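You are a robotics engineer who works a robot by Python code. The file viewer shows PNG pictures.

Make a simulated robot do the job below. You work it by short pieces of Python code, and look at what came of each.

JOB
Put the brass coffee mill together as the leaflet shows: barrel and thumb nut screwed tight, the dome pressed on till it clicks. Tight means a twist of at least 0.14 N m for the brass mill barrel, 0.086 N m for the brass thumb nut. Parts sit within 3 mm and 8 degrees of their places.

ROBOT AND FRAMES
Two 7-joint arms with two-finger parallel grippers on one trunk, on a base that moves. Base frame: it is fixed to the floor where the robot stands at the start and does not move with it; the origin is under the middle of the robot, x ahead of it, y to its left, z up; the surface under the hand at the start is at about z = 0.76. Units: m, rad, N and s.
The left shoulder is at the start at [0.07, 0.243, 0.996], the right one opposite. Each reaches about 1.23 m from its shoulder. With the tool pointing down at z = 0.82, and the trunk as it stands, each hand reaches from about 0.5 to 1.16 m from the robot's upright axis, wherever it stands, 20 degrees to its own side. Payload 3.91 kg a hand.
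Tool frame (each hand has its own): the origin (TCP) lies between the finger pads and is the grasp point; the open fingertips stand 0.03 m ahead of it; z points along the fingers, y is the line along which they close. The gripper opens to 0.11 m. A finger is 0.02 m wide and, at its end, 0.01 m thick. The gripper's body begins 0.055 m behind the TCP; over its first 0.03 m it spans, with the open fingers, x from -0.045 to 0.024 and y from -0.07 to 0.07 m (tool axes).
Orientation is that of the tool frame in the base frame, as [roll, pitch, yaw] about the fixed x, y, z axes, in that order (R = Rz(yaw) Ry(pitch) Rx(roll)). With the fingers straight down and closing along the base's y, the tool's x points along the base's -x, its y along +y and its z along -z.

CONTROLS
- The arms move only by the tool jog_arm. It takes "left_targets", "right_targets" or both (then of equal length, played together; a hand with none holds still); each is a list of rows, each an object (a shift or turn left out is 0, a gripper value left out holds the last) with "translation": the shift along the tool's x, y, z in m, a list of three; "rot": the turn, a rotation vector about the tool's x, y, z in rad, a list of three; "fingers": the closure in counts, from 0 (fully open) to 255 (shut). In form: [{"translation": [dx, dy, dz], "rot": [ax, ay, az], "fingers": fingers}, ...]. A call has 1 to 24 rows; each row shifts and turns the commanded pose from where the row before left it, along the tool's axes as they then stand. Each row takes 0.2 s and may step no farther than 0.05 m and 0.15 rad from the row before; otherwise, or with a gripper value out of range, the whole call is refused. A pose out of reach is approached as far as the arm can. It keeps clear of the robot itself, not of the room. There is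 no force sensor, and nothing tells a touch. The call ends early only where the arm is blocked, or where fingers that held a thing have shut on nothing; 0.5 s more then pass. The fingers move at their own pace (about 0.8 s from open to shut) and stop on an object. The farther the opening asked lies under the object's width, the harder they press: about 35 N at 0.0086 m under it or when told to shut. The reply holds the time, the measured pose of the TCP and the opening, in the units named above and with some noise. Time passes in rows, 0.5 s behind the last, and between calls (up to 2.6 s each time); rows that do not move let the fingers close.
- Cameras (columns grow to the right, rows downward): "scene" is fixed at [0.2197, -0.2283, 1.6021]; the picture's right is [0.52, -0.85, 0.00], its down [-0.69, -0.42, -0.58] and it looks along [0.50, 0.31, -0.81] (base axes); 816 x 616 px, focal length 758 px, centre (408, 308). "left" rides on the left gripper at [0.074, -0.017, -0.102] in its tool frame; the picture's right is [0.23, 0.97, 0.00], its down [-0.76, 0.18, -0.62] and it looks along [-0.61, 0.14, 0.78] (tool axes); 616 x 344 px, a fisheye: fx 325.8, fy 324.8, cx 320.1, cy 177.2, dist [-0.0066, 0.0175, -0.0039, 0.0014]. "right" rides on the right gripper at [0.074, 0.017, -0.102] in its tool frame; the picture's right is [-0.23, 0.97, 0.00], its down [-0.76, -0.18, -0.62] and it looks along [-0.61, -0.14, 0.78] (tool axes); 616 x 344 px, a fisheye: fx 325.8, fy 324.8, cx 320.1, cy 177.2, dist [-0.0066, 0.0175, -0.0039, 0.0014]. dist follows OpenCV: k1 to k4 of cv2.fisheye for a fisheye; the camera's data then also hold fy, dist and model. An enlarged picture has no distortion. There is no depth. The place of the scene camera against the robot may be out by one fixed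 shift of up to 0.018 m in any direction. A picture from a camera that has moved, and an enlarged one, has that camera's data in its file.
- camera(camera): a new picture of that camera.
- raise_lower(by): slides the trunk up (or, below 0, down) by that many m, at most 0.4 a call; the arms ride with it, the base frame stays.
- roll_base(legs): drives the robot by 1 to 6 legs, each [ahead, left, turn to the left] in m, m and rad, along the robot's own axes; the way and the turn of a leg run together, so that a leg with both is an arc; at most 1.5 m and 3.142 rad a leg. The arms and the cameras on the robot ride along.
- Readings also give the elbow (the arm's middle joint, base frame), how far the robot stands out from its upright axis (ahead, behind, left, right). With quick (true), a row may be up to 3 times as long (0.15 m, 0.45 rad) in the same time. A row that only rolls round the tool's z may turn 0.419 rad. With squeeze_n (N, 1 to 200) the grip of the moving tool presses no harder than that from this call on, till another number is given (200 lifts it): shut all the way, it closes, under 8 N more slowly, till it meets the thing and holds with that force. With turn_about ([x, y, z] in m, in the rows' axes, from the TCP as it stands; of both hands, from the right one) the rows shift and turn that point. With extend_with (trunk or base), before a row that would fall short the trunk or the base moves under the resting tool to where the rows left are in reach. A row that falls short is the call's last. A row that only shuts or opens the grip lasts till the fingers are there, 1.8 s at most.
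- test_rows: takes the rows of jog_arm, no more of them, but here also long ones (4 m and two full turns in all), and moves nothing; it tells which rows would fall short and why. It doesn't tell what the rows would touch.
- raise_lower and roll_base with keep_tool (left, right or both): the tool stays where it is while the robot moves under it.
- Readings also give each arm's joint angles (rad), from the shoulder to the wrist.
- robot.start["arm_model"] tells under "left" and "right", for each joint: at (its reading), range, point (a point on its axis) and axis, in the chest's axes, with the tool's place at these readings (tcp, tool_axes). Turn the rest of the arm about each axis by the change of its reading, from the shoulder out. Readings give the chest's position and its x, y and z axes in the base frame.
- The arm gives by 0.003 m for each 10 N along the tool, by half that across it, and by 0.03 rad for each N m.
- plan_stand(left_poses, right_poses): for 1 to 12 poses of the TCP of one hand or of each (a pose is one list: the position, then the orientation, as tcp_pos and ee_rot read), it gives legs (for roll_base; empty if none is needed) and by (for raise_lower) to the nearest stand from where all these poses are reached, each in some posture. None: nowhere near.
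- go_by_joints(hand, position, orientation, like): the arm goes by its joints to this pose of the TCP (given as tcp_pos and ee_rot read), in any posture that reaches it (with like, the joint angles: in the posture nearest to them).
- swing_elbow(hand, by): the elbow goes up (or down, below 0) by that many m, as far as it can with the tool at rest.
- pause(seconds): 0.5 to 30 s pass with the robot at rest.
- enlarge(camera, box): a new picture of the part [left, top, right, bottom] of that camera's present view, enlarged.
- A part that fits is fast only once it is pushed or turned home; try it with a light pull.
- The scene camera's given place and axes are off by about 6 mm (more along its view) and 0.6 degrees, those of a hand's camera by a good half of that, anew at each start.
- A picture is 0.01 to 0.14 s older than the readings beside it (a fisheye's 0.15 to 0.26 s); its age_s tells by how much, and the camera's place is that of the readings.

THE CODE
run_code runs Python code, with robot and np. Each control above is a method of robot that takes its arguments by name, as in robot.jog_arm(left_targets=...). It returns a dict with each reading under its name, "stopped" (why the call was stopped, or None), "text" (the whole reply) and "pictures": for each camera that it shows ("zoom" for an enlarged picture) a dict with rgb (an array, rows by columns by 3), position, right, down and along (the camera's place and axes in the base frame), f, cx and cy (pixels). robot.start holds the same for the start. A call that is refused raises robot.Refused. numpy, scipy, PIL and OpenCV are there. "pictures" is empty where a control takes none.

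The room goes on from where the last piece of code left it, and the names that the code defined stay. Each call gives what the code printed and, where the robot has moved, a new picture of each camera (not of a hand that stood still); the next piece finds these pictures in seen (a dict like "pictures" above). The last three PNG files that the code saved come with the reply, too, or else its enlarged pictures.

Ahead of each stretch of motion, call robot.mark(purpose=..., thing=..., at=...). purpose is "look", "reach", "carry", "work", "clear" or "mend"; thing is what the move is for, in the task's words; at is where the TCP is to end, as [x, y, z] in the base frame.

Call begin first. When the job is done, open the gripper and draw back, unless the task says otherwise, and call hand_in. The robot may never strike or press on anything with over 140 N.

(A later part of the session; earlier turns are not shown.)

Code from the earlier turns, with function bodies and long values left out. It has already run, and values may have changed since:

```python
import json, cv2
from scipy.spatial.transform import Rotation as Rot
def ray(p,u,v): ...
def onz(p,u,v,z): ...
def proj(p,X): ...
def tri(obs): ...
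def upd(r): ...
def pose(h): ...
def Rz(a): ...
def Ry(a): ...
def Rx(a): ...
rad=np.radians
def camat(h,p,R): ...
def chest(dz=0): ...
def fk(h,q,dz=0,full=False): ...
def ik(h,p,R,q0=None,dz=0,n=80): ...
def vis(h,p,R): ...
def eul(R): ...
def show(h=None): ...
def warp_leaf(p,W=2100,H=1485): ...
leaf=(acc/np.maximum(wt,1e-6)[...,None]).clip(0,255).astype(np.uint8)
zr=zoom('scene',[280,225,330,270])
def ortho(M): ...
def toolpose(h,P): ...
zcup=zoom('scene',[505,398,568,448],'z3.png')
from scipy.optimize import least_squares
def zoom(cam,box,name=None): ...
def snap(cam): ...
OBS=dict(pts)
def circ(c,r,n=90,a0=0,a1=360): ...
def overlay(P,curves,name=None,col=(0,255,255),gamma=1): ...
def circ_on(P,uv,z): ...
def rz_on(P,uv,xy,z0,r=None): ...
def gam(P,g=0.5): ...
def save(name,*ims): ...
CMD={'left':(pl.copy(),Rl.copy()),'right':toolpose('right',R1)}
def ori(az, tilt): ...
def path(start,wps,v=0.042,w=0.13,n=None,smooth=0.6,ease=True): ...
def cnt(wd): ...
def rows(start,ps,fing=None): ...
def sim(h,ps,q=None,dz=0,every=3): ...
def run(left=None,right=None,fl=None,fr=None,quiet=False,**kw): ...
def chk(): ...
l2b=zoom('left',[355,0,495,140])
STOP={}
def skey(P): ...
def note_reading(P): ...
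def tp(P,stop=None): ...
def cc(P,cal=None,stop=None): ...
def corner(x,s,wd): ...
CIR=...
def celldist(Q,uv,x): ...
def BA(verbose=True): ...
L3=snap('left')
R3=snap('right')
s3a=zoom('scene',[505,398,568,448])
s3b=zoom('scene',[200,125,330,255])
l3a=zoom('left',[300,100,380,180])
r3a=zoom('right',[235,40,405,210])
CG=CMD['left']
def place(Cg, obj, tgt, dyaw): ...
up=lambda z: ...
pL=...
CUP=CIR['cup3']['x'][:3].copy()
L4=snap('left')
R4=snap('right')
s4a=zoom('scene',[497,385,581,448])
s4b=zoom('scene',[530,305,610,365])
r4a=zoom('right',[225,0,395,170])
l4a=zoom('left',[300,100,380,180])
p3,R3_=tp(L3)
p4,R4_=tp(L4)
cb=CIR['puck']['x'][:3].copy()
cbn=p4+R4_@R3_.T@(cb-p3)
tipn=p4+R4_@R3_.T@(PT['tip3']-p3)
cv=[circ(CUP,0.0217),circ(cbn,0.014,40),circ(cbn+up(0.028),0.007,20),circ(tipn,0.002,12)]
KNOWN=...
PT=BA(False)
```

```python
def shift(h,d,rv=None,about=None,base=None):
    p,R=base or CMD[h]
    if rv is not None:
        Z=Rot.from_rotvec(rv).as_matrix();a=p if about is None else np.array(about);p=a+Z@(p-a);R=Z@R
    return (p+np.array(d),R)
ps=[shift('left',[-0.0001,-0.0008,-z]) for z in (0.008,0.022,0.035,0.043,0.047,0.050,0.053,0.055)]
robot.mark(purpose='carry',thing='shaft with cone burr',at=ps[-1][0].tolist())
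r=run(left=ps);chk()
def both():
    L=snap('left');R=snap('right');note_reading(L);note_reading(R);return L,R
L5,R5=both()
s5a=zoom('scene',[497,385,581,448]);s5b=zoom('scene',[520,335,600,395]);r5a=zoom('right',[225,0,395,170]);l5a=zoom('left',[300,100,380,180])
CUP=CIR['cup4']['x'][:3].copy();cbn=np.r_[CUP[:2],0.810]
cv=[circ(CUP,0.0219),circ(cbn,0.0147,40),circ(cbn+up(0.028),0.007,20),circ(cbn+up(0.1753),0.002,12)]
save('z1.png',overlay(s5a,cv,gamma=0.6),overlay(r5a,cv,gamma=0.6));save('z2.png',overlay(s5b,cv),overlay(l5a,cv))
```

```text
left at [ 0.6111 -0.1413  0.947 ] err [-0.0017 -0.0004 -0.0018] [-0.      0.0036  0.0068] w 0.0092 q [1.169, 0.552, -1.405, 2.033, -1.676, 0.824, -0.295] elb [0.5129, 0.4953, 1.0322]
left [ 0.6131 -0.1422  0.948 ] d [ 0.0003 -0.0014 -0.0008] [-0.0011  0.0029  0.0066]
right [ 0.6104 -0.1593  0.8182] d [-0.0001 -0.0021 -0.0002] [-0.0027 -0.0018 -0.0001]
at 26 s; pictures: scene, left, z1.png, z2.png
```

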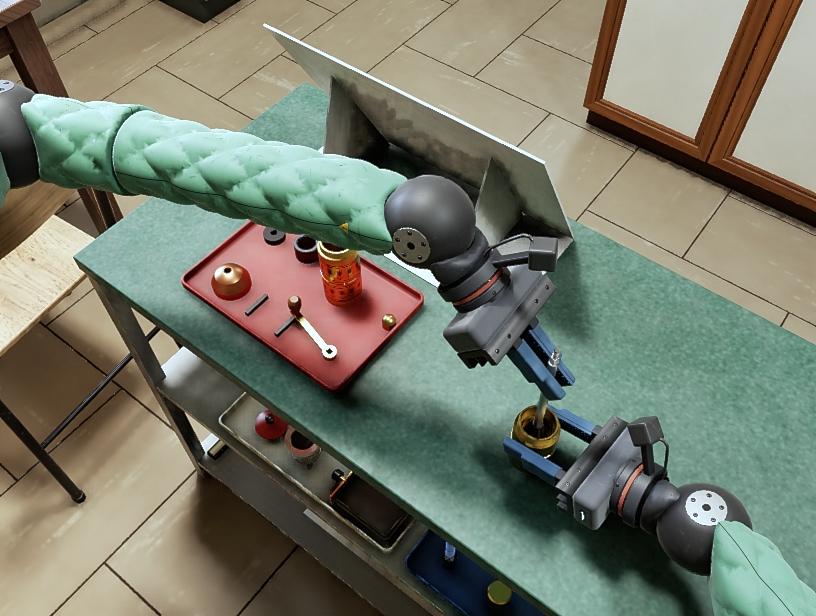

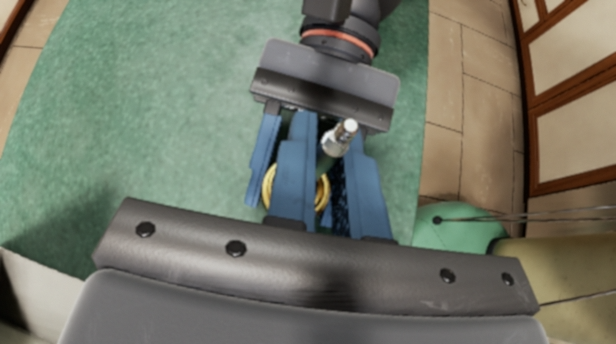

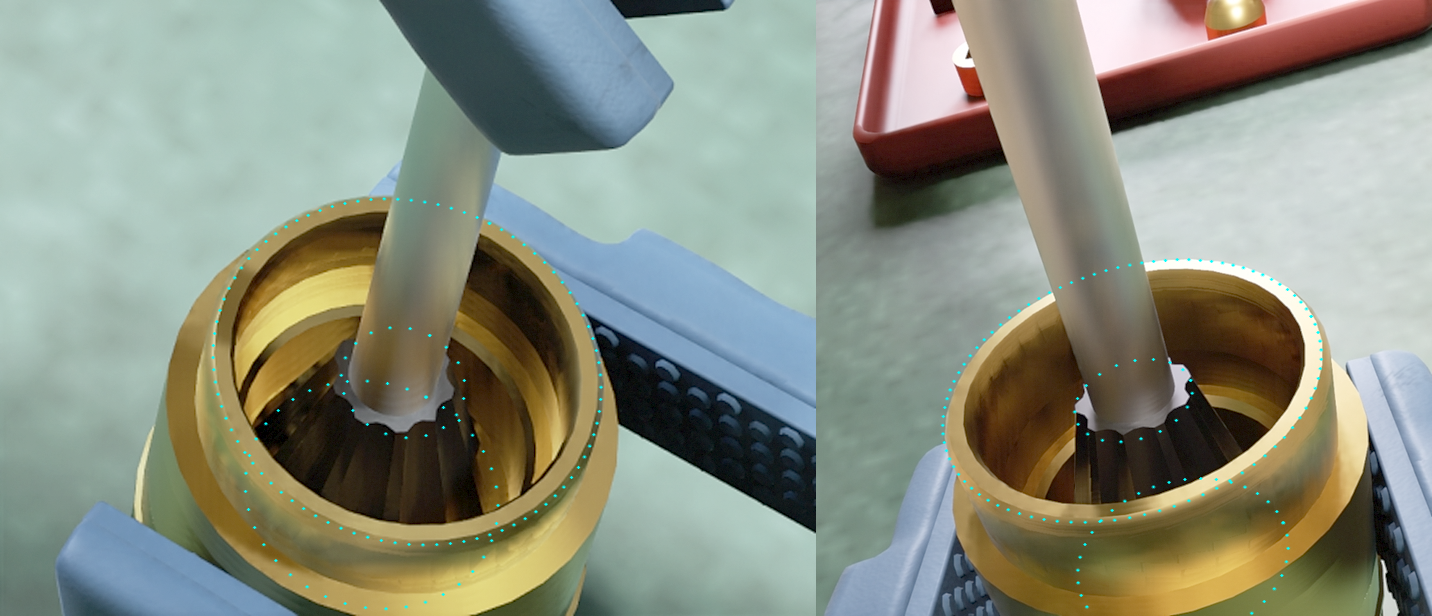

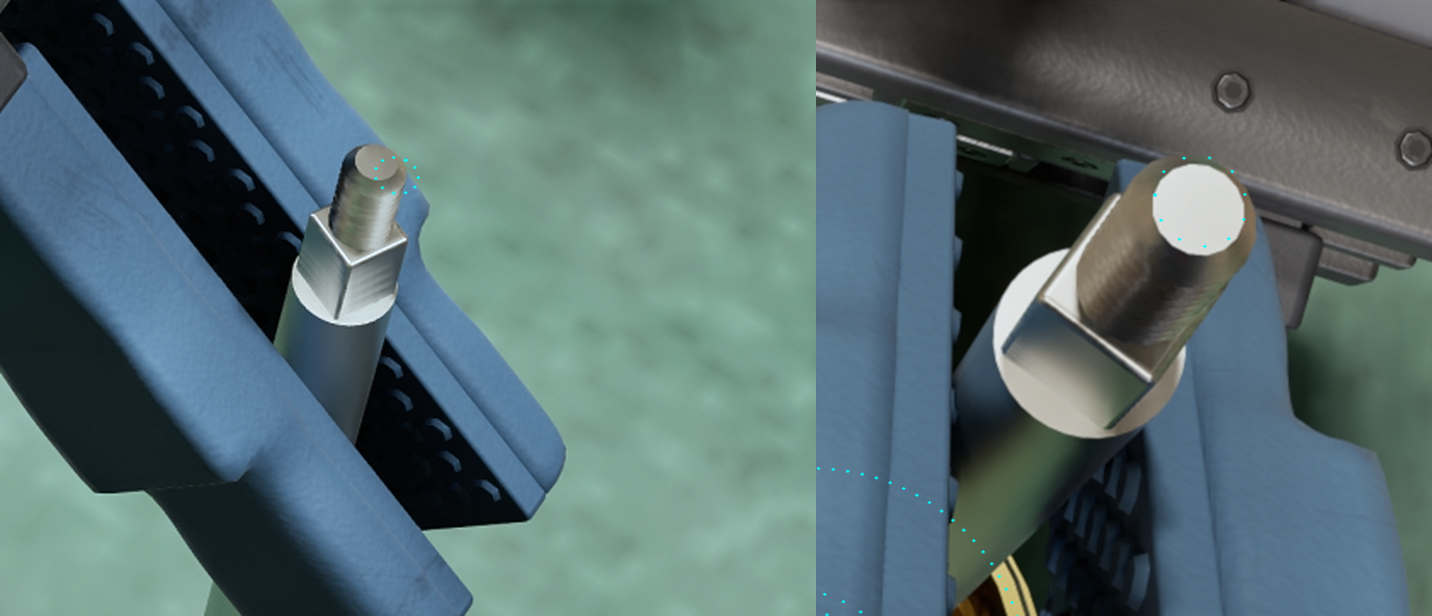

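```python
RING=CIR['ringin']['x'][:3].copy();print(RING)
Rr=ori(-70,50);cornerT=np.array([-0.01,0,0.03])
hd=np.array([np.cos(rad(-70)),np.sin(rad(-70)),0])
gr=RING+up(-0.009)+hd*0.001-Rr@cornerT
p,R=CMD['left']
robot.mark(purpose='clear',thing='shaft with cone burr',at=(p-R[:,2]*0.05).tolist())
r=run(left=[(p,R),(p,R)],fl={0:cnt(0.06)})
robot.mark(purpose='reach',thing='burr ring',at=gr.tolist())
pre=gr-Rr[:,2]*0.025+up(0.015)
ps=path(CMD['left'],[(p-R[:,2]*0.05,R),(np.array([0.70,0.27,0.96]),Rr),(pre+up(0.05),Rr),(pre,Rr)])
print(len(ps));r=run(left=ps);chk()
L6,R6=both()
l6a=zoom('left',[240,60,420,200]);s6a=zoom('scene',[250,190,350,265]);s6b=zoom('scene',[520,335,600,395]);r6a=zoom('right',[225,0,395,170])
cv=[circ(CUP,0.0219),circ(cbn+up(0.028),0.007,20),circ(cbn+up(0.1753),0.002,12),circ(RING,0.0144,40),circ(CIR['puck']['x'][:3],0.016,40)]
save('z1.png',overlay(s6a,cv,gamma=0.7),overlay(l6a,cv,gamma=0.7));save('z2.png',overlay(s6b,cv),overlay(r6a,cv))
```

```text
[0.726  0.2571 0.7907]
left at [ 0.6108 -0.1409  0.9471] err [-0.002  -0.     -0.0017] [ 0.0035 -0.002   0.006 ] w 0.0598 q [1.171, 0.552, -1.405, 2.035, -1.682, 0.827, -0.291] elb [0.5132, 0.4943, 1.034]
16
left at [0.7138 0.2913 0.8382] err [-0.0003  0.0016 -0.0015] [ 0.0003 -0.0017  0.0007] w 0.0598 q [0.923, 1.169, -1.269, 1.904, -1.276, 0.653, -0.857] elb [0.2708, 0.7265, 1.0791]
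left [0.7145 0.2915 0.8379] d [ 0.0004  0.0018 -0.0018] [-0.0006 -0.002  -0.0005]
right [ 0.6094 -0.1586  0.8176] d [-0.0011 -0.0015 -0.0008] [-0.0055 -0.0007  0.0008]
at 31 s; pictures: scene, left, z1.png, z2.png
```

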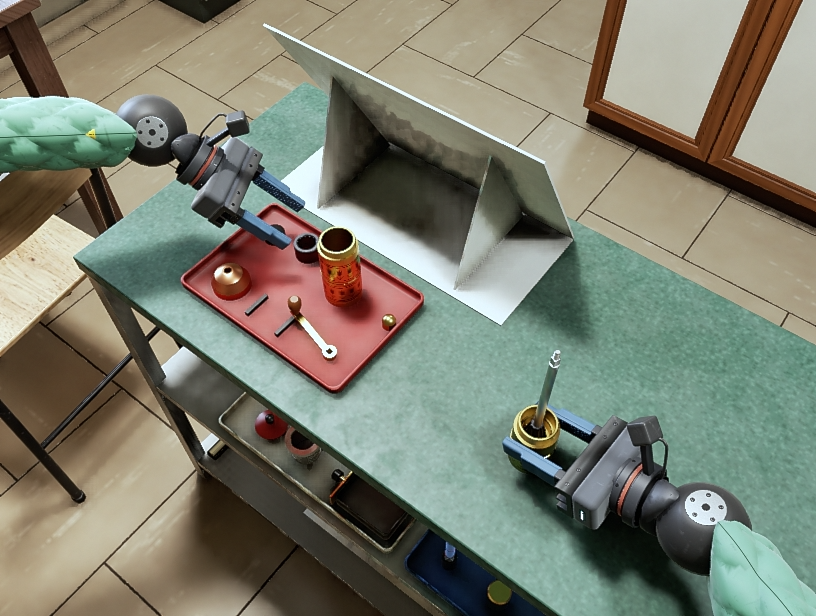

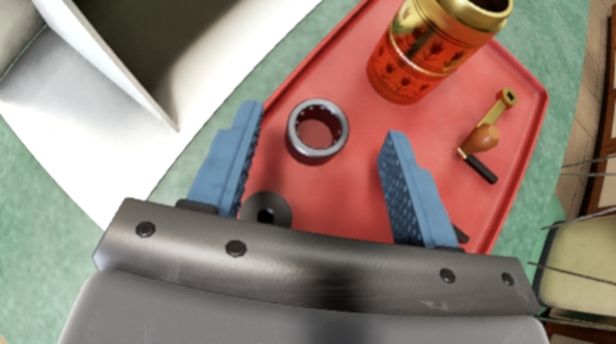

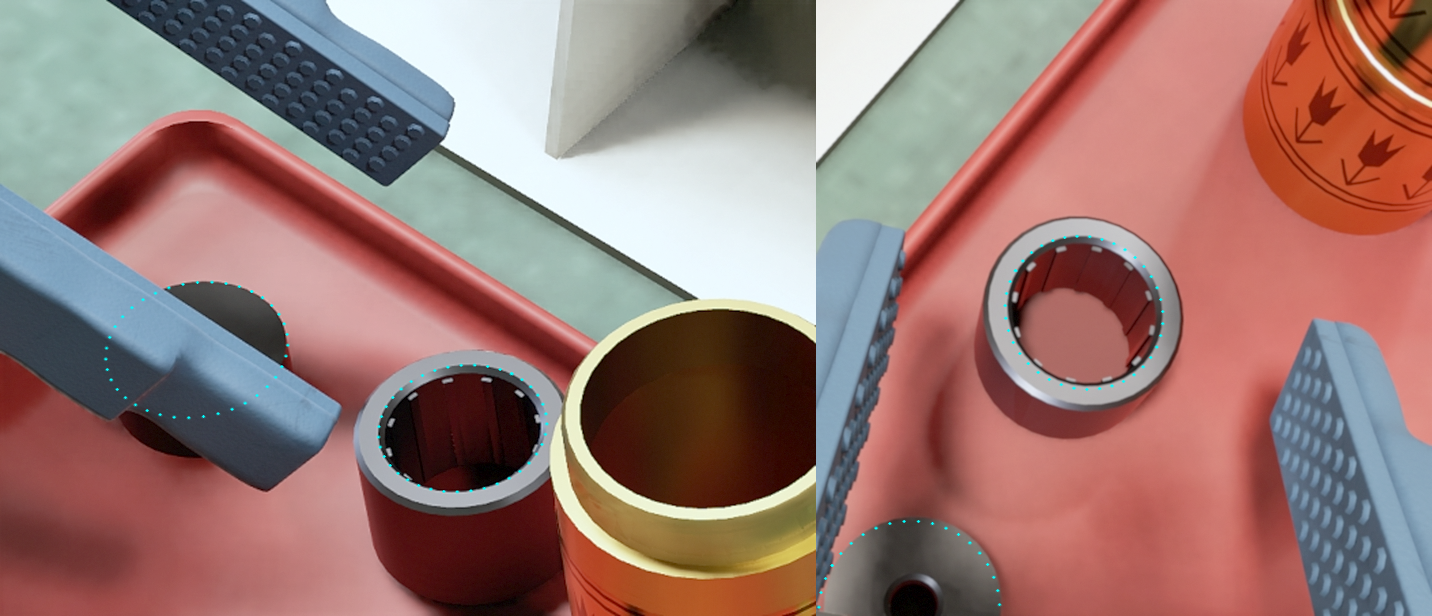

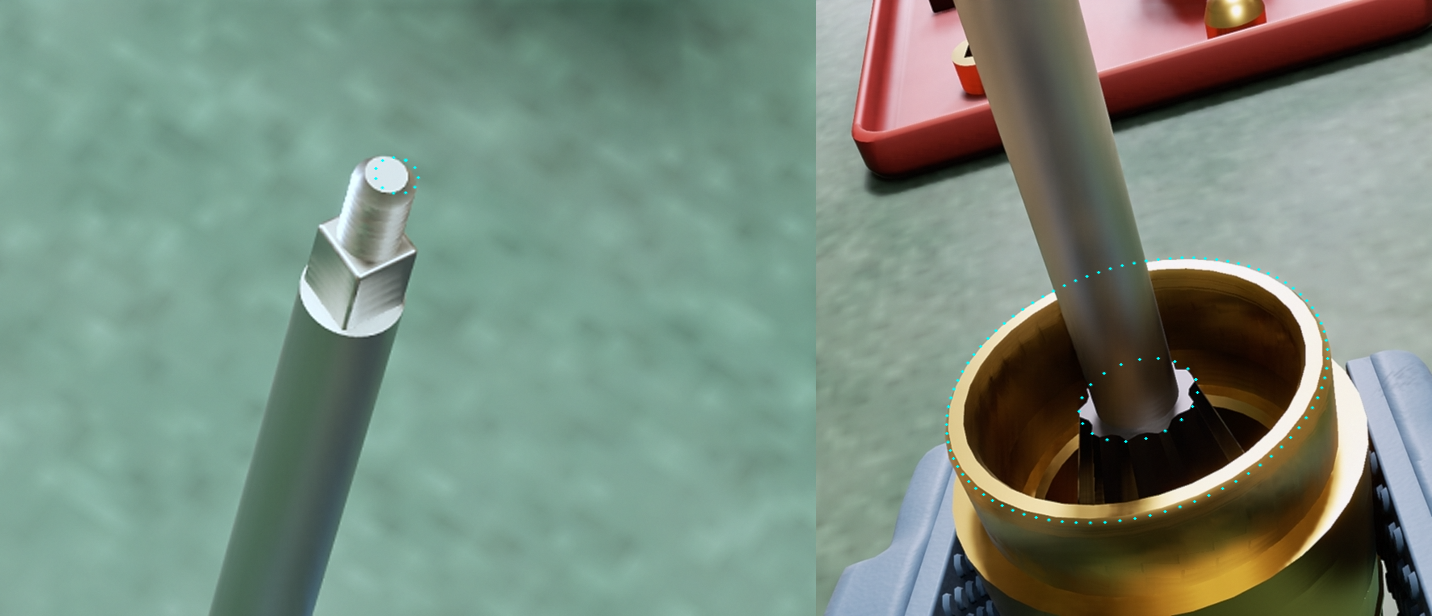

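```python
l6b=zoom('left',[440,80,530,190]);s6c=zoom('scene',[268,290,364,366])
CIR['ringin']['o'].append((l6a,[(1078-816,236),(1006-816,305),(1163-816,315),(1092-816,389)]))
KNOWN+=[(s6a,445,135,L6,corner(1,-1,0.0598),0.0003),(s6a,387,188,L6,corner(-1,-1,0.0598),0.0003),(s6a,342,406,L6,corner(1,1,0.0598),0.0003)]
PT=BA(False);RING=CIR['ringin']['x'][:3].copy();print(RING,STOP[skey(L6)])
CMD['left']=tp(L6)
gr=RING+up(-0.009)+hd*0.001-Rr@cornerT
robot.mark(purpose='reach',thing='burr ring',at=gr.tolist())
ps=path(CMD['left'],[(gr,Rr)],n=5);ps+=[ps[-1]]*5
r=run(left=ps,fl={6:255},squeeze_n=20);chk()
L7,R7=both()
l7a=zoom('left',[240,80,400,220]);s7a=zoom('scene',[250,200,350,275])
cv=[circ(RING,0.0144,40),circ(CIR['puck']['x'][:3],0.016,40)]
save('z1.png',overlay(s7a,cv,gamma=0.7),overlay(l7a,cv,gamma=0.7));save('z2.png',s6c['rgb'],l6b['rgb'])
```

```text
{'scene': array([-0.0027,  0.0164, -0.001 ,  0.0044, -0.0049,  0.0052]), 'left': array([-0.002 , -0.0019, -0.0055, -0.0012,  0.0006, -0.0025]), 'right': array([-0.002 ,  0.0028,  0.0003, -0.0031,  0.0042, -0.0055])}
[0.726 0.257 0.79 ] [-0.0001  0.0004  0.001   0.0005  0.0001  0.0006]
left at [0.7182 0.2685 0.8083] err [-0.0025 -0.0031  0.0004] [-0.0038  0.0065 -0.0032] w 0.0356 q [0.92, 1.121, -1.307, 1.873, -1.3, 0.618, -0.852] elb [0.2888, 0.7134, 1.062]
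left [0.7203 0.2694 0.8083] d [-0.0004 -0.0021  0.0003] [-0.0061  0.0038 -0.0031]
right [ 0.6094 -0.1586  0.8176] d [-0.0012 -0.0014 -0.0008] [-0.0051 -0.0011  0.0011]
at 35 s; pictures: scene, left, z1.png, z2.png
```

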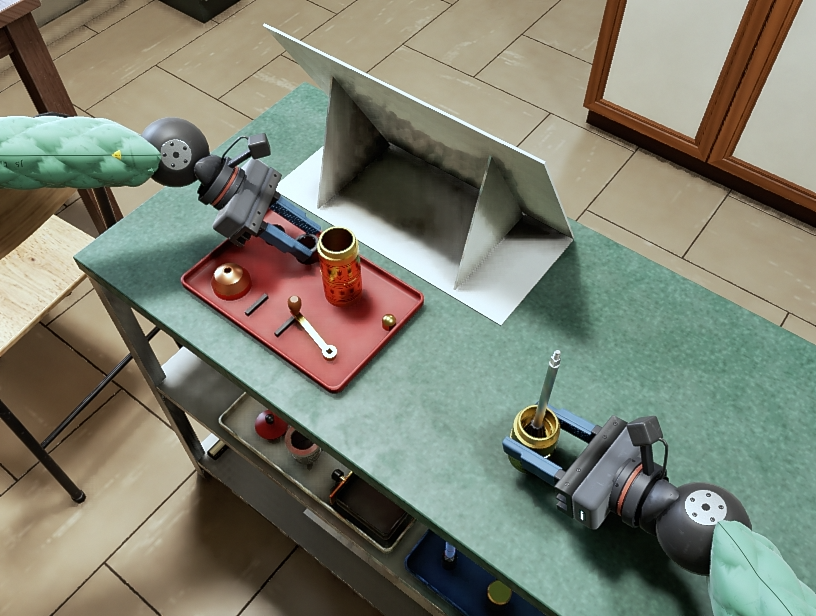

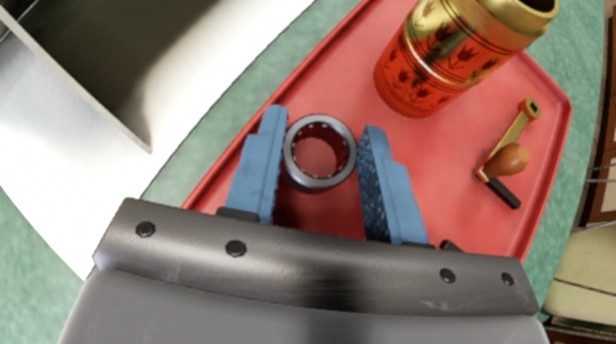

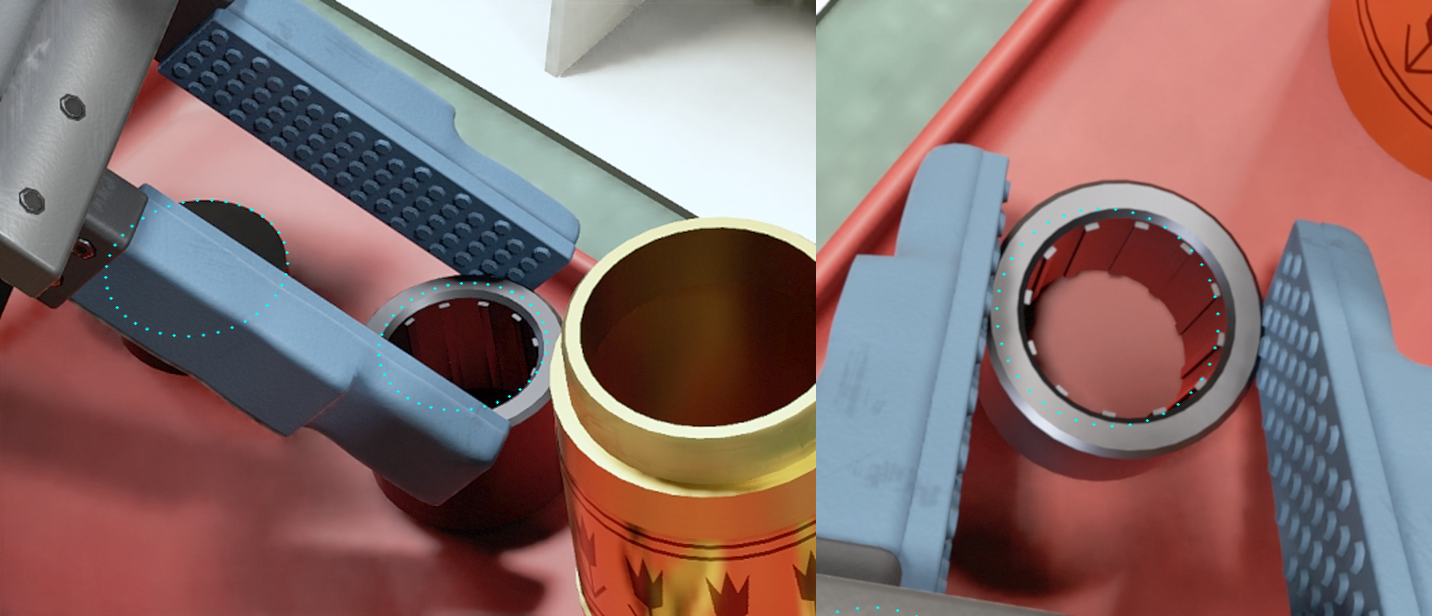

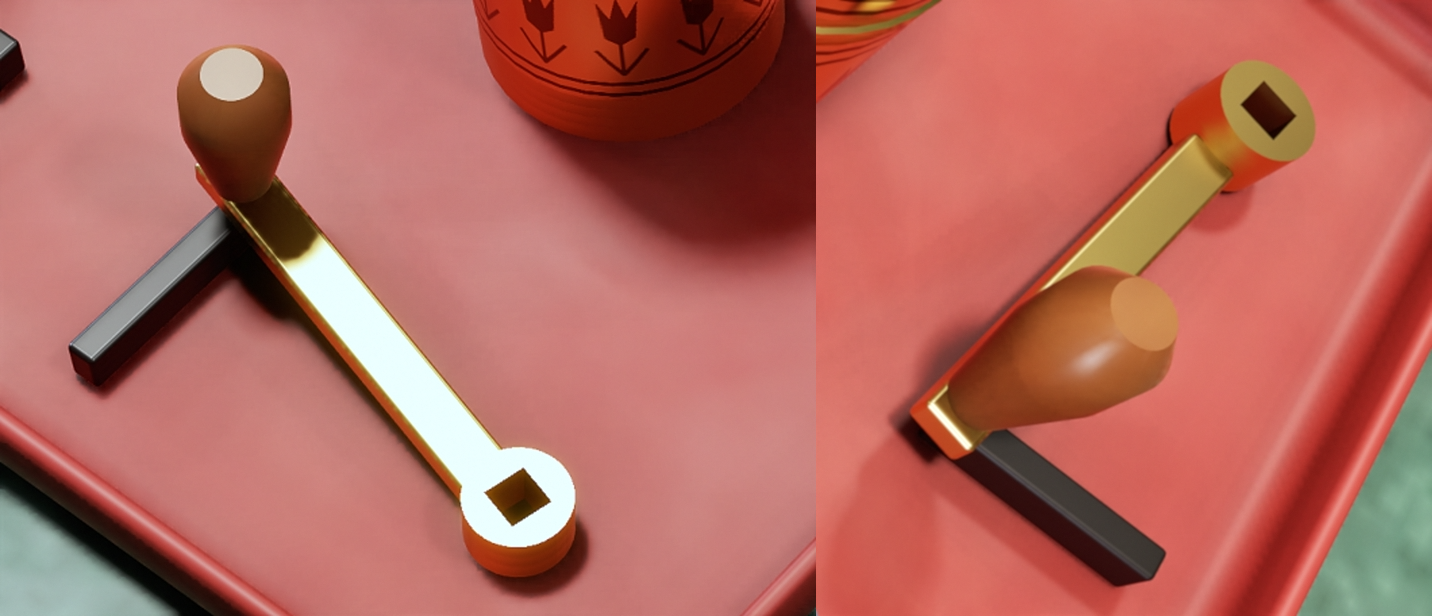

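```python
CIR['ring7']=dict(x=np.r_[RING,0.0144],o=[(s7a,[(470,289),(552,345),(386,335)]),(l7a,[(1120-816,209),(1018-816,305),(1236-816,320),(1135-816,427)])])
KNOWN+=[(s7a,573,254,L7,corner(1,-1,0.0356),0.0003),(s7a,512,424,L7,corner(1,1,0.0356),0.0003)]
OBS['knob']=[(s6c,232,74),(l2b,926-616,468),(l6b,1145-816,313)]
OBS['h1']=[(s6c,485,491),(l6b,1274-816,139)];OBS['h2']=[(s6c,524,468),(l6b,1241-816,104)];OBS['h3']=[(s6c,551,502),(l6b,1263-816,81)];OBS['h4']=[(s6c,512,526),(l6b,1296-816,116)]
PT=BA(False);print(CIR['ring7']['x'],[PT[k] for k in('knob','h1','h2','h3','h4')])
p7,R7_=tp(L7);ringT=R7_.T@(CIR['ring7']['x'][:3]-p7);print(ringT,p7+R7_@cornerT)
CMD['left']=(p7,R7_);CG=CMD['left'];rg=CIR['ring7']['x'][:3].copy()
robot.mark(purpose='carry',thing='burr ring',at=place(CG,rg,[CUP[0],CUP[1],0.85],-25)[0].tolist())
ps=path(CG,[(CG[0]+up(0.13),CG[1]),place(CG,rg,[0.65,0.0,1.035],-18),place(CG,rg,[CUP[0],CUP[1],1.04],-25),place(CG,rg,[CUP[0],CUP[1],1.022],-25)])
print(len(ps));r=run(left=ps);chk()
L8,R8=both();p8,R8_=tp(L8)
l8a=zoom('left',[240,80,400,220]);s8a=zoom('scene',[505,295,615,380])
cv=[circ(p8+R8_@ringT,0.0144,40),circ(CUP,0.0219),circ(cbn+up(0.1753),0.002,12)];print(p8+R8_@ringT)
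save('z1.png',overlay(s8a,cv,gamma=0.7),overlay(l8a,cv,gamma=0.7))
```

```text
{'scene': array([-0.0021,  0.0159, -0.0006,  0.0036, -0.0055,  0.005 ]), 'left': array([-0.0021, -0.002 , -0.0055, -0.0014,  0.0011, -0.002 ]), 'right': array([-0.002 ,  0.0028,  0.0003, -0.003 ,  0.004 , -0.0057])}
[0.7246 0.2555 0.7896 0.0146] [array([0.6271, 0.2025, 0.8074]), array([0.5987, 0.1372, 0.7749]), array([0.6057, 0.1345, 0.7745]), array([0.6031, 0.1275, 0.7736]), array([0.596 , 0.1302, 0.7739])]
[-0.0056  0.0002  0.0233] [0.7255 0.2534 0.7819]
17
left at [ 0.6144 -0.1343  1.0361] err [ 0.0013  0.0001 -0.0051] [ 0.0083 -0.0047  0.0105] w 0.0356 q [1.288, 0.56, -1.36, 2.07, -1.578, 0.88, -0.236] elb [0.5285, 0.5006, 1.0894]
left [ 0.6153 -0.1348  1.0368] d [ 0.0022 -0.0004 -0.0044] [ 0.0058 -0.0056  0.0084]
right [ 0.6085 -0.1593  0.818 ] d [-0.0021 -0.0021 -0.0004] [-0.002  -0.0026  0.0026]
[ 0.6135 -0.1487  1.0171]
at 39 s; pictures: scene, left, z1.png
```

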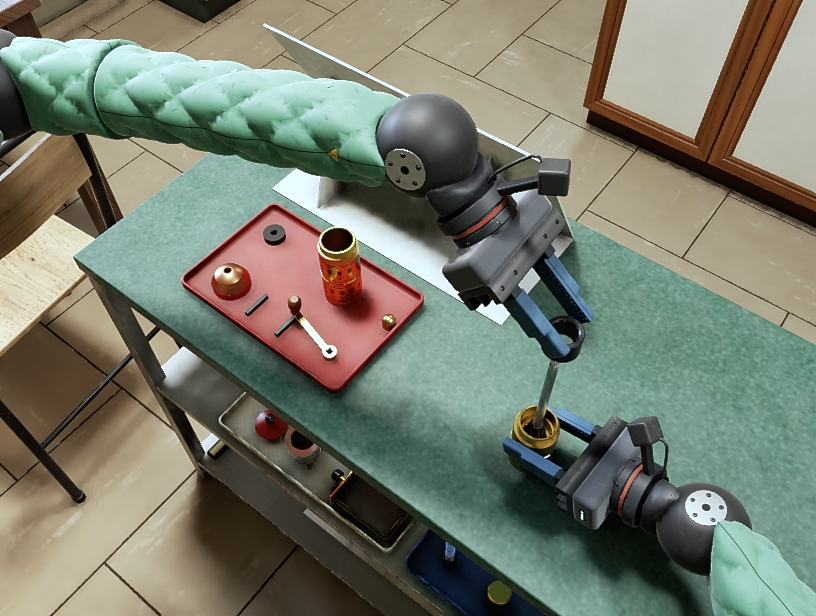

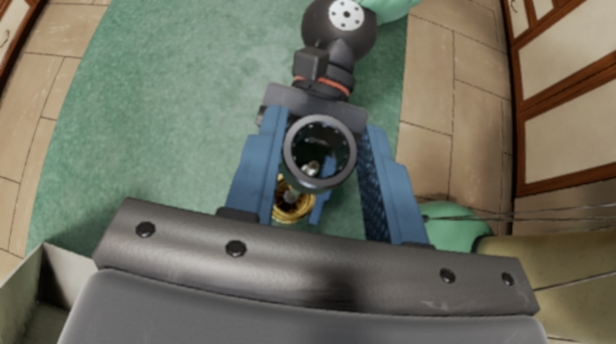

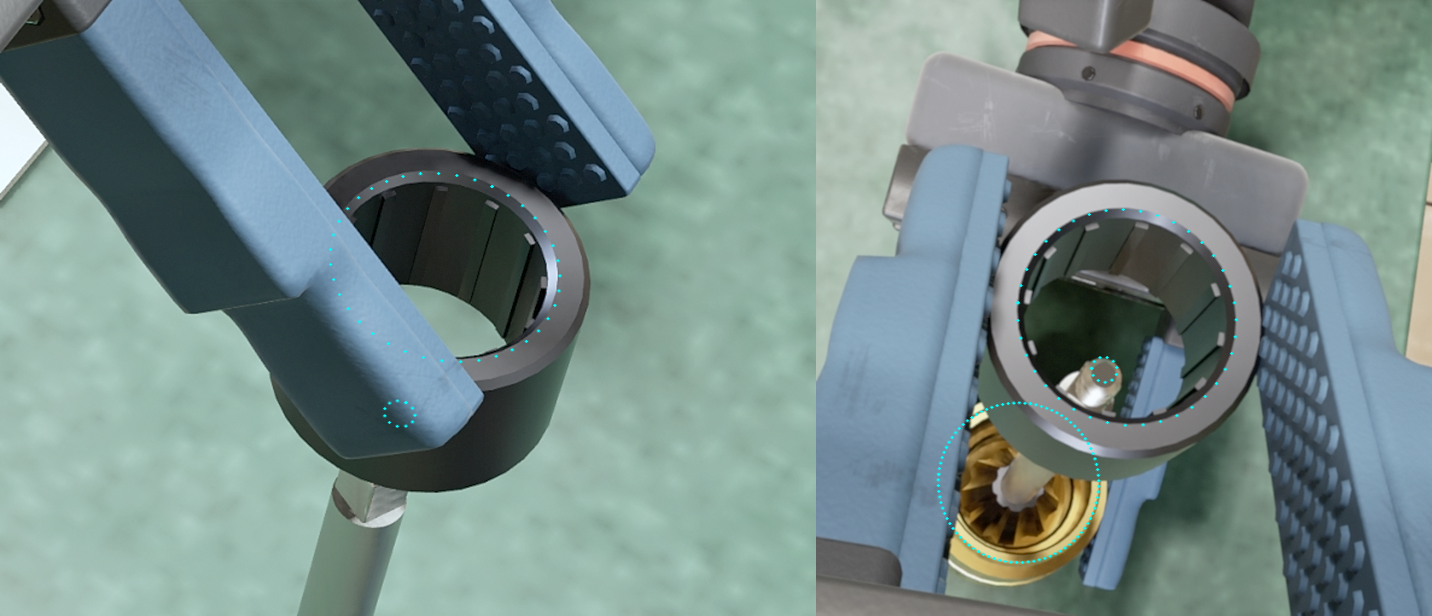

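```python
CMD['left']=tp(L8)
tg=place(CG,rg,[0.6112,-0.1485,0.872],-25)
ps=path(CMD['left'],[place(CG,rg,[0.6115,-0.1485,0.99],-25),tg],v=0.03)
r=run(left=ps);chk()
L9,R9=both();p9,R9_=tp(L9)
l9a=zoom('left',[240,80,400,220]);s9a=zoom('scene',[490,380,590,455]);r9a=zoom('right',[225,0,395,170])
rn=p9+R9_@ringT;print(rn)
cv=[circ(rn,0.0144,40),circ(rn-up(0.026),0.0187,40),circ(CUP,0.0219)]
save('z1.png',overlay(s9a,cv,gamma=0.7),overlay(r9a,cv,gamma=0.7));save('z2.png',overlay(l9a,cv,gamma=0.7))
```

```text
left at [ 0.6122 -0.1347  0.8918] err [-0.0006 -0.0005  0.0006] [ 0.0041  0.0053 -0.    ] w 0.0356 q [1.129, 0.56, -1.459, 1.998, -1.682, 0.77, -0.365] elb [0.5025, 0.4999, 1.017]
left [ 0.6126 -0.136   0.8915] d [-0.0002 -0.0018  0.0003] [ 0.0017  0.0035 -0.0004]
right [ 0.6085 -0.1595  0.8181] d [-0.002  -0.0023 -0.0003] [-0.0025 -0.0029  0.0024]
[ 0.6107 -0.1496  0.8724]
at 41 s; pictures: scene, left, z1.png, z2.png
```

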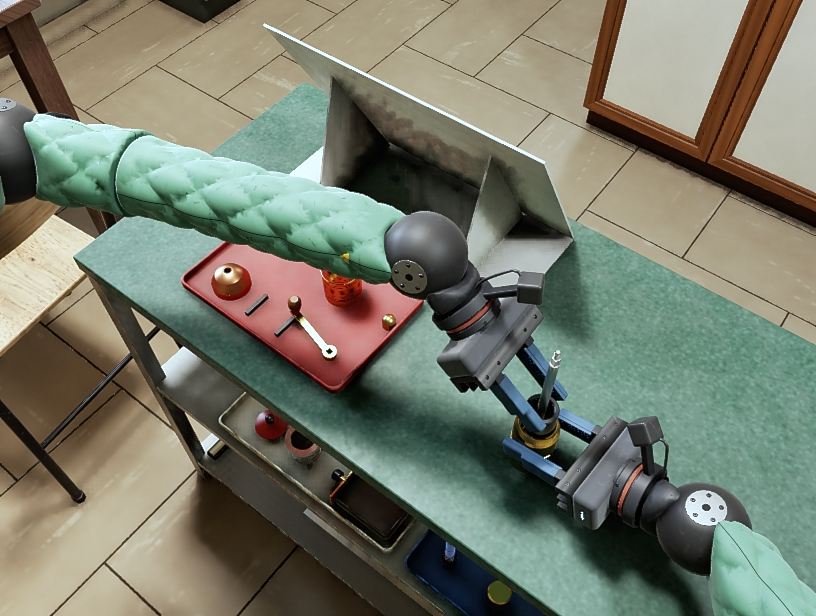

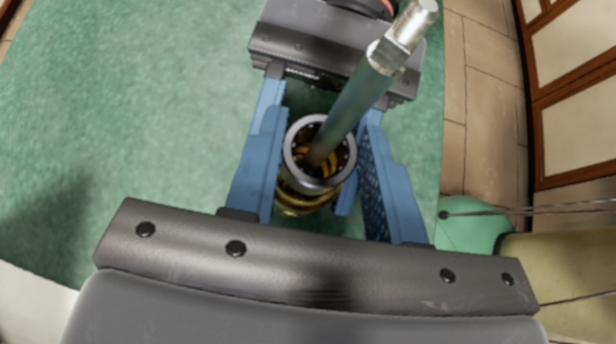

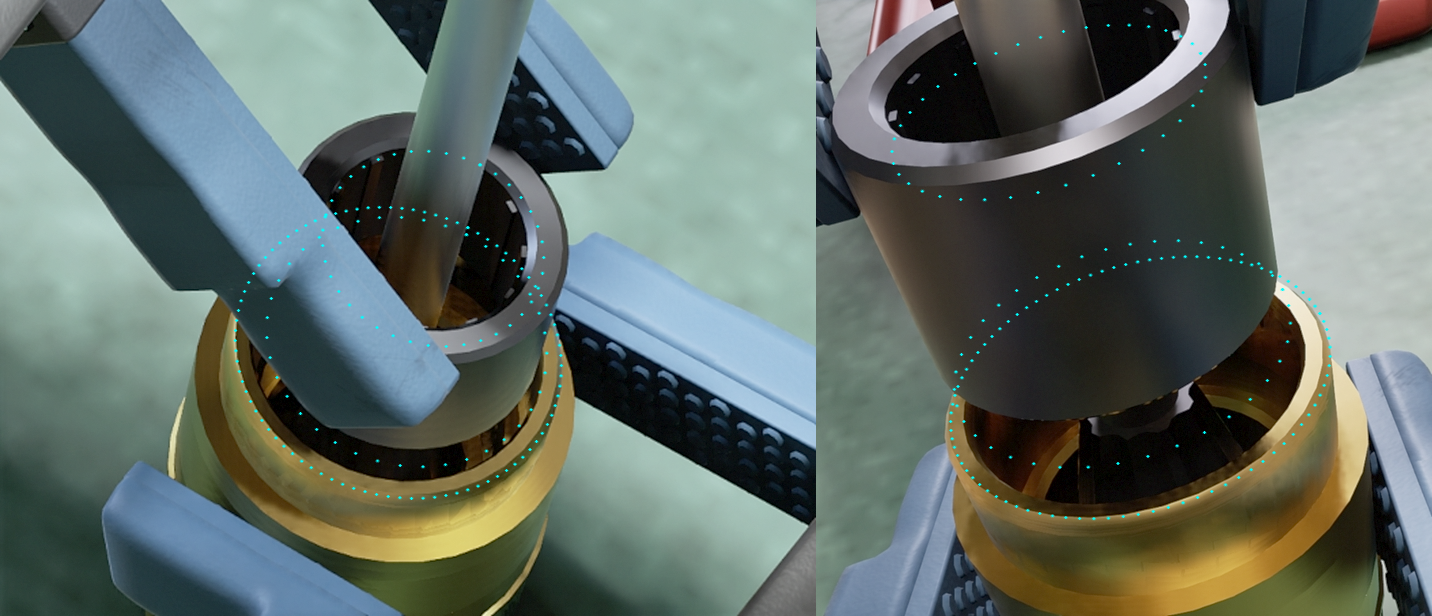

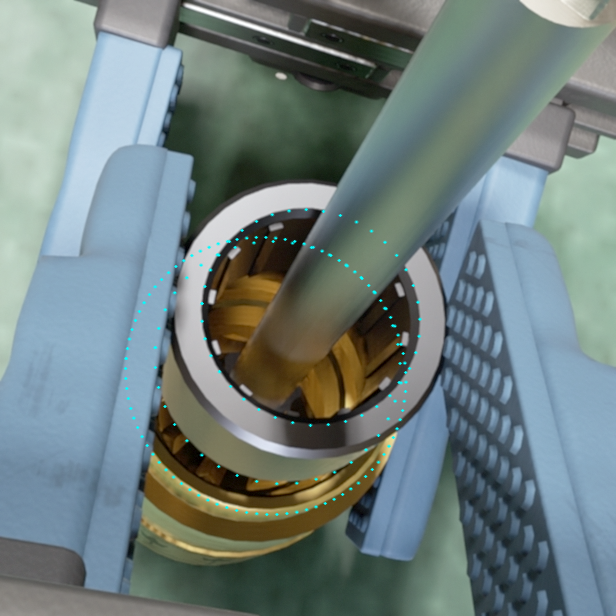

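```python
def o2(l,dx=816): return [(u-dx,v) for u,v in l]
CIR['ring9']=dict(x=np.r_[rn,0.0144],o=[(s9a,[(536,245),(400,139),(330,190),(450,331)]),(r9a,o2([(868,112),(940,143),(1060,123),(1188,15),(960,25)])),(l9a,[(304,209),(202,305),(420,320),(319,427)])])
CIR['ring9b']=dict(x=np.r_[rn-up(0.026),0.0187],o=[(s9a,[(410,449),(350,437),(490,424)]),(r9a,o2([(1050,420),(965,398),(1180,389),(1260,325)]))])
CIR['cup9']=dict(x=np.r_[CUP,0.0219],o=[(s9a,[(233,345),(562,365),(410,503),(300,471)]),(r9a,o2([(946,425),(1322,350),(1080,518),(1290,288)]))])
KNOWN+=[(s9a,607,170,L9,corner(1,-1,0.0356),0.0003),(s9a,460,374,L9,corner(1,1,0.0356),0.0003),(s9a,137,460,R9,corner(1,-1,0.0512),0.0003),(r9a,1258-816,105,L9,corner(-1,-1,0.0356),0.0004)]
PT=BA(False)
for k in('ring9','ring9b','cup9'):print(k,CIR[k]['x'])
print(STOP[skey(L9)],STOP[skey(R9)]);p9,R9_=tp(L9);print(p9+R9_@cornerT)
```

```text
{'scene': array([-0.0018,  0.0156, -0.0009,  0.0031, -0.0058,  0.005 ]), 'left': array([-0.0021, -0.002 , -0.0055, -0.0017,  0.0012, -0.0022]), 'right': array([-0.0018,  0.0033,  0.0004, -0.    ,  0.003 , -0.0055])}
ring9 [ 0.6106 -0.1486  0.875   0.0142]
ring9b [ 0.6108 -0.1476  0.8498  0.0189]
cup9 [ 0.611  -0.149   0.8402  0.0219]
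[-0.0003  0.0013  0.0017  0.0011  0.0007  0.0001] [ 0.0007  0.0002 -0.0013 -0.      0.0007 -0.0013]
[ 0.6105 -0.1511  0.8662]
at 41 s; pictures: none, as the robot has not moved
```

```python
ps=[shift('left',[0.0003,-0.0006,-z]) for z in (0.004,0.009,0.014,0.019,0.023,0.025)]
r=run(left=ps);chk()
L10,R10=both()
s10a=zoom('scene',[490,380,590,455]);r10a=zoom('right',[225,0,395,170])
CUP=CIR['cup9']['x'][:3].copy();STOP[skey(R10)]=STOP[skey(R9)]
cv=[circ(CUP+up(0.0072),0.0144,40),circ(CUP,0.0219)]
save('z1.png',overlay(s10a,cv,gamma=0.7),overlay(r10a,cv,gamma=0.7))
```

```text
left at [ 0.6116 -0.1352  0.8692] err [-0.0015 -0.0004  0.003 ] [ 0.0008  0.0017 -0.0004] w 0.0359 q [1.101, 0.559, -1.47, 1.979, -1.696, 0.752, -0.393] elb [0.4955, 0.4963, 1.0027]
left [ 0.613  -0.1355  0.8683] d [-0.0001 -0.0006  0.0021] [-0.0016  0.0003 -0.0006]
right [ 0.6086 -0.1596  0.8181] d [-0.002  -0.0024 -0.0003] [-0.0028 -0.0022  0.0022]
at 42 s; pictures: scene, left, z1.png
```

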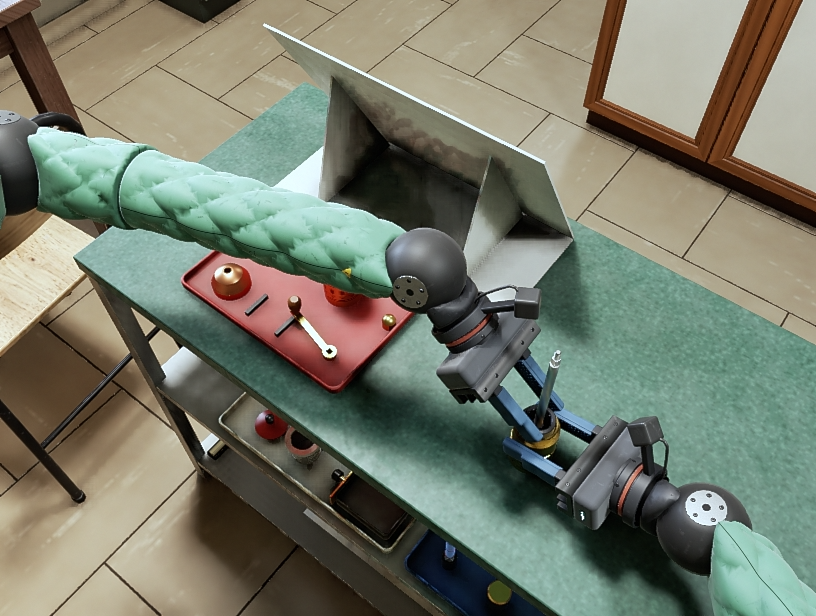

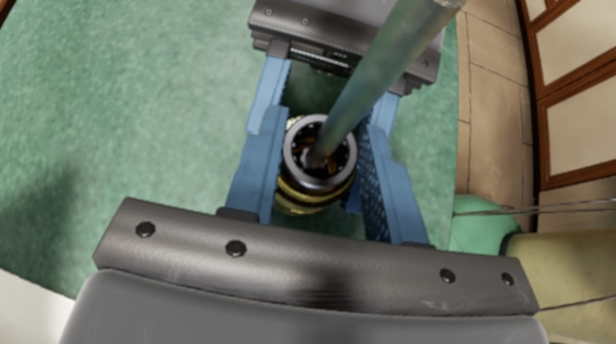

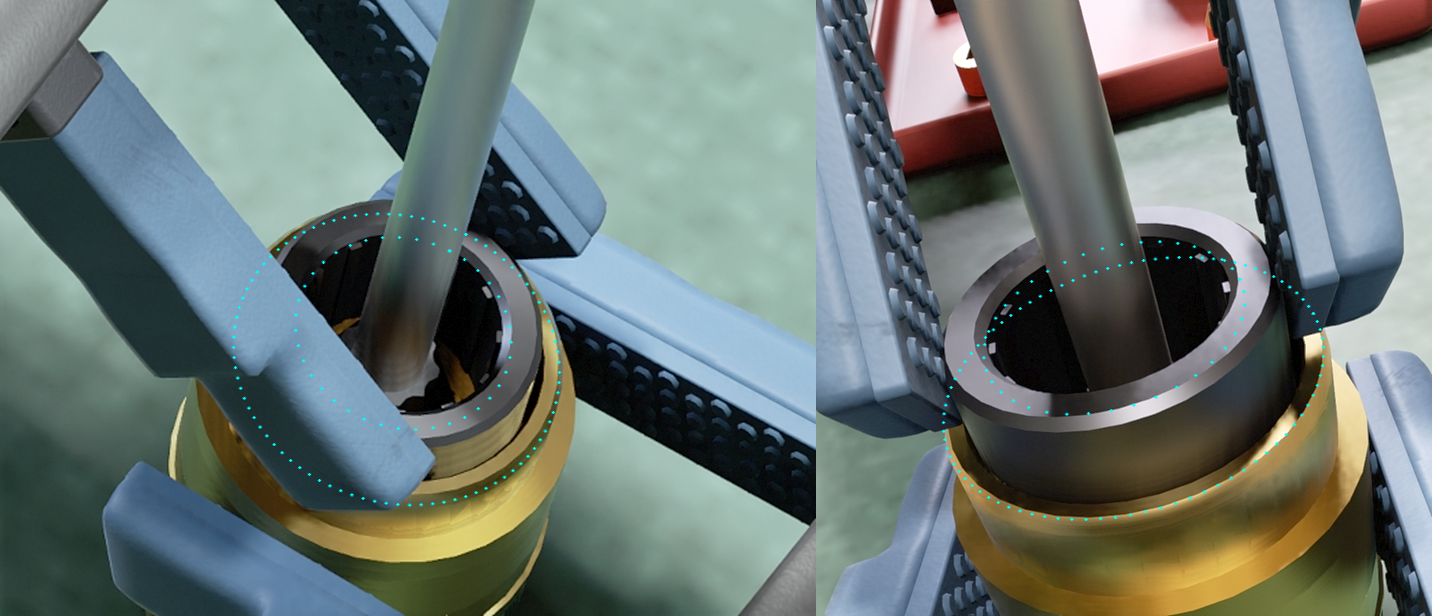

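```python
p,R=CMD['left']
robot.mark(purpose='clear',thing='burr ring',at=(p-R[:,2]*0.05).tolist())
r=run(left=[(p,R)],fl={0:cnt(0.055)});chk()
L11,R11=both();STOP[skey(R11)]=STOP[skey(R9)]
s11a=zoom('scene',[490,380,590,455]);r11a=zoom('right',[225,0,395,170]);l11a=zoom('left',[240,80,400,220])
save('z1.png',overlay(s11a,cv,gamma=0.7),overlay(r11a,cv,gamma=0.7));save('z2.png',gam(l11a,0.7))
```

```text
left at [ 0.6117 -0.1342  0.8665] err [-0.0014  0.0006  0.0003] [ 0.0008  0.0017 -0.0004] w 0.0549 q [1.098, 0.559, -1.47, 1.977, -1.696, 0.75, -0.394] elb [0.5012, 0.4963, 0.9999]
left [ 0.6129 -0.1357  0.8655] d [-0.0002 -0.0008 -0.0007] [-0.0007  0.0006 -0.0007]
right [ 0.6086 -0.1598  0.8181] d [-0.0019 -0.0026 -0.0003] [-0.0038 -0.0032  0.0016]
at 43 s; pictures: scene, left, z1.png, z2.png
```

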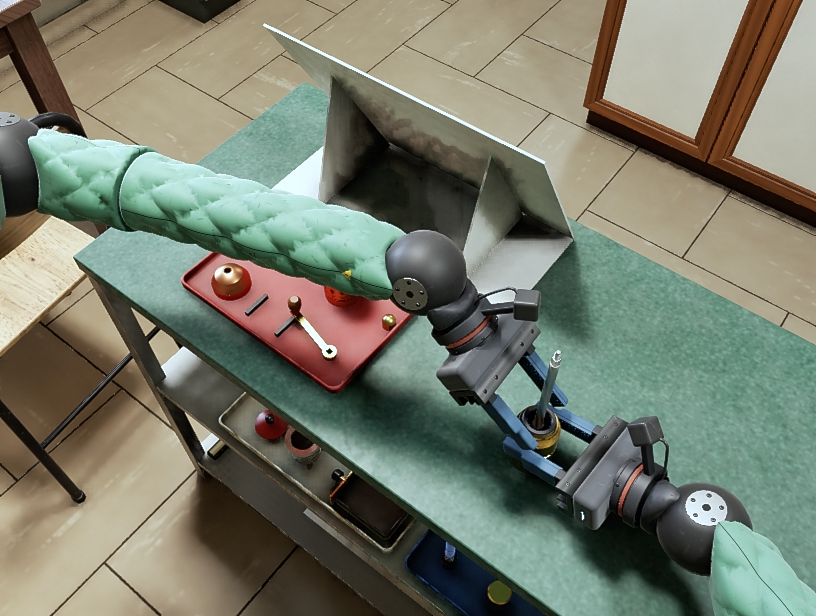

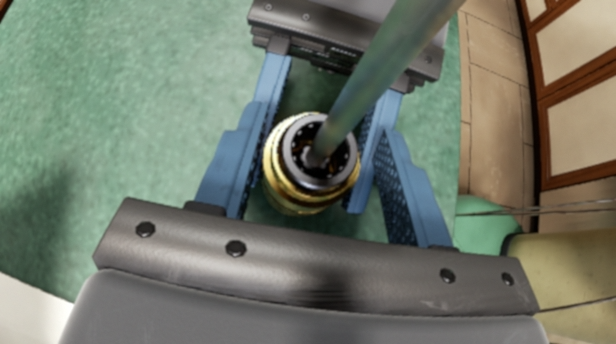

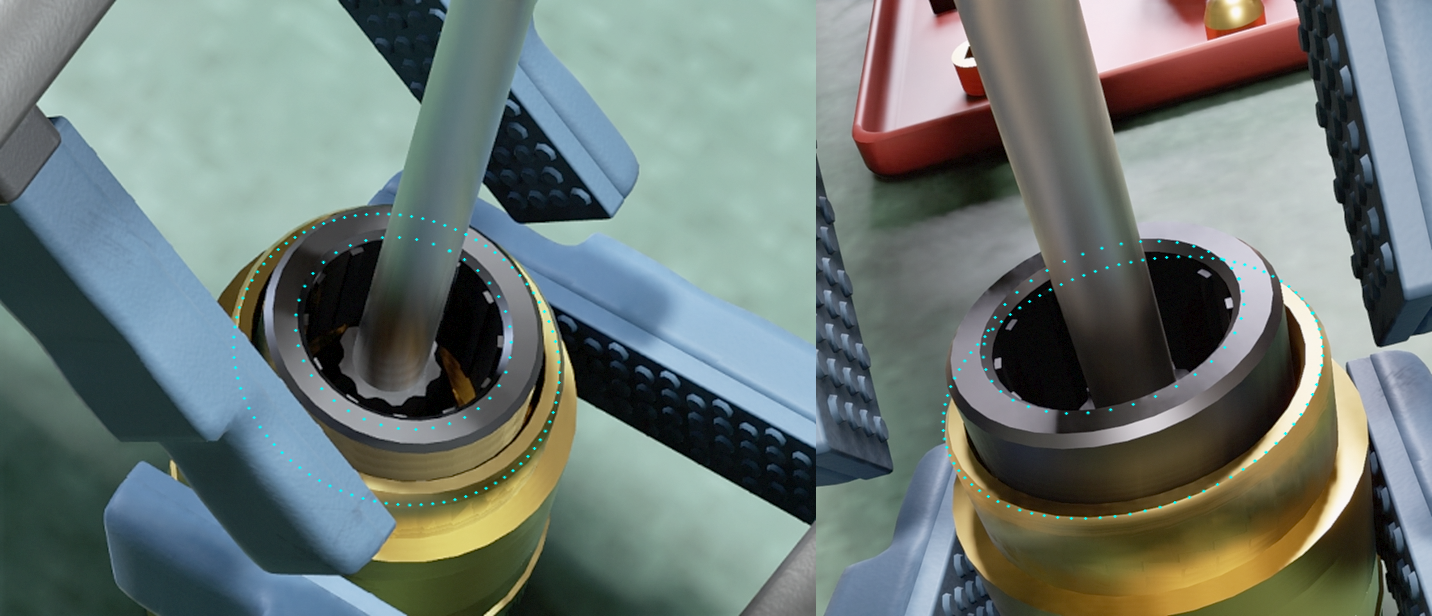

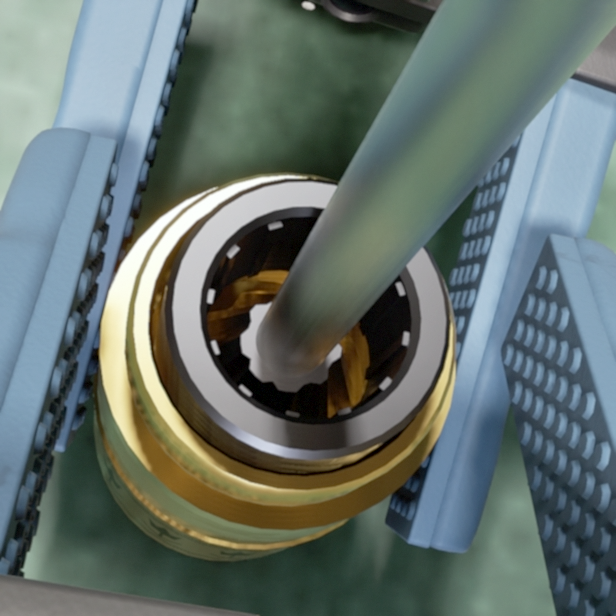

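```python
def fitc(obs,x0,r=None):
    Qs=[(cc(P),uv,P['f']) for P,uv in obs]
    def f(x):
        X=np.r_[x[:3],x[3] if r is None else r]
        return np.concatenate([celldist(Q,uv,X)*np.linalg.norm(X[:3]-Q['position'])/ff*1000 for Q,uv,ff in Qs])
    s=least_squares(f,x0 if r is None else x0[:3],x_scale=0.001);return s.x,np.round(s.fun,1)
print(fitc([(s11a,[(294,318),(518,335),(412,426),(350,233)]),(r11a,o2([(979,365),(1251,280),(1060,413),(1175,238)]))],np.r_[CUP+up(0.008),0.0144]))
print(fitc([(s11a,[(237,340),(564,365),(412,504),(300,236)]),(r11a,o2([(946,425),(1322,350),(1080,518),(1290,288)]))],np.r_[CUP,0.0219]))
print(rz_on(r11a,o2([(979,365),(1251,280),(1060,413),(1175,238)]),CUP,0.85))
c0=CIR['cup']['x'];print(c0,'ledge in',rz_on(zcup,[(400,227),(226,338),(579,430),(520,275)],c0,c0[2]-.015),'ledge out',rz_on(zcup,[(400,213),(219,322),(593,415)],c0,c0[2]-.015),rz_on(zcup,[(400,194),(615,405)],c0,c0[2]-.015),rz_on(zcup,[(400,163),(640,370)],c0,c0[2]-.015))
print(CIR['ring']['x'],CIR['ringin']['x'],rz_on(zr,[(440,535),(330,503)],CIR['ring']['x'],0.76,0.0188),rz_on(l6a,o2([(1065,438),(975,345)]),CIR['ring']['x'],0.76,0.0188))
c=cv2.resize(leaf[405:500,1750:1850],None,fx=8,fy=8,interpolation=cv2.INTER_CUBIC)
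d=cv2.resize(leaf[255:440,1740:1860],None,fx=4,fy=4,interpolation=cv2.INTER_CUBIC)
save('z1.png',c,d)
```

```text
(array([ 0.6115, -0.149 ,  0.8477,  0.015 ]), array([-0.2,  0.1, -0.4,  0.5,  0.4, -0.1,  0.1, -0.5]))
(array([ 0.6111, -0.1494,  0.8404,  0.0218]), array([ 0.1,  0.3,  0. ,  0.1, -0.2, -0.2, -0.1, -0.1]))
(array([0.8477, 0.015 ]), np.float64(0.0005289381369836359))
[ 0.6114 -0.1479  0.8434  0.0217] ledge in (array([0.8245, 0.0163]), np.float64(8.634924177470388e-05)) ledge out (array([0.8252, 0.0173]), np.float64(8.84431462087193e-06)) (array([0.8253, 0.0192]), np.float64(1.0408340855860843e-17)) (array([0.8274, 0.0212]), np.float64(4.926614671774132e-16))
[0.7257 0.2567 0.7888 0.0187] [0.7256 0.2568 0.7897 0.0143] (array([0.7641]), np.float64(0.0001331122176605054)) (array([0.7682]), np.float64(0.00025982660244582706))
at 43 s; pictures: z1.png
```

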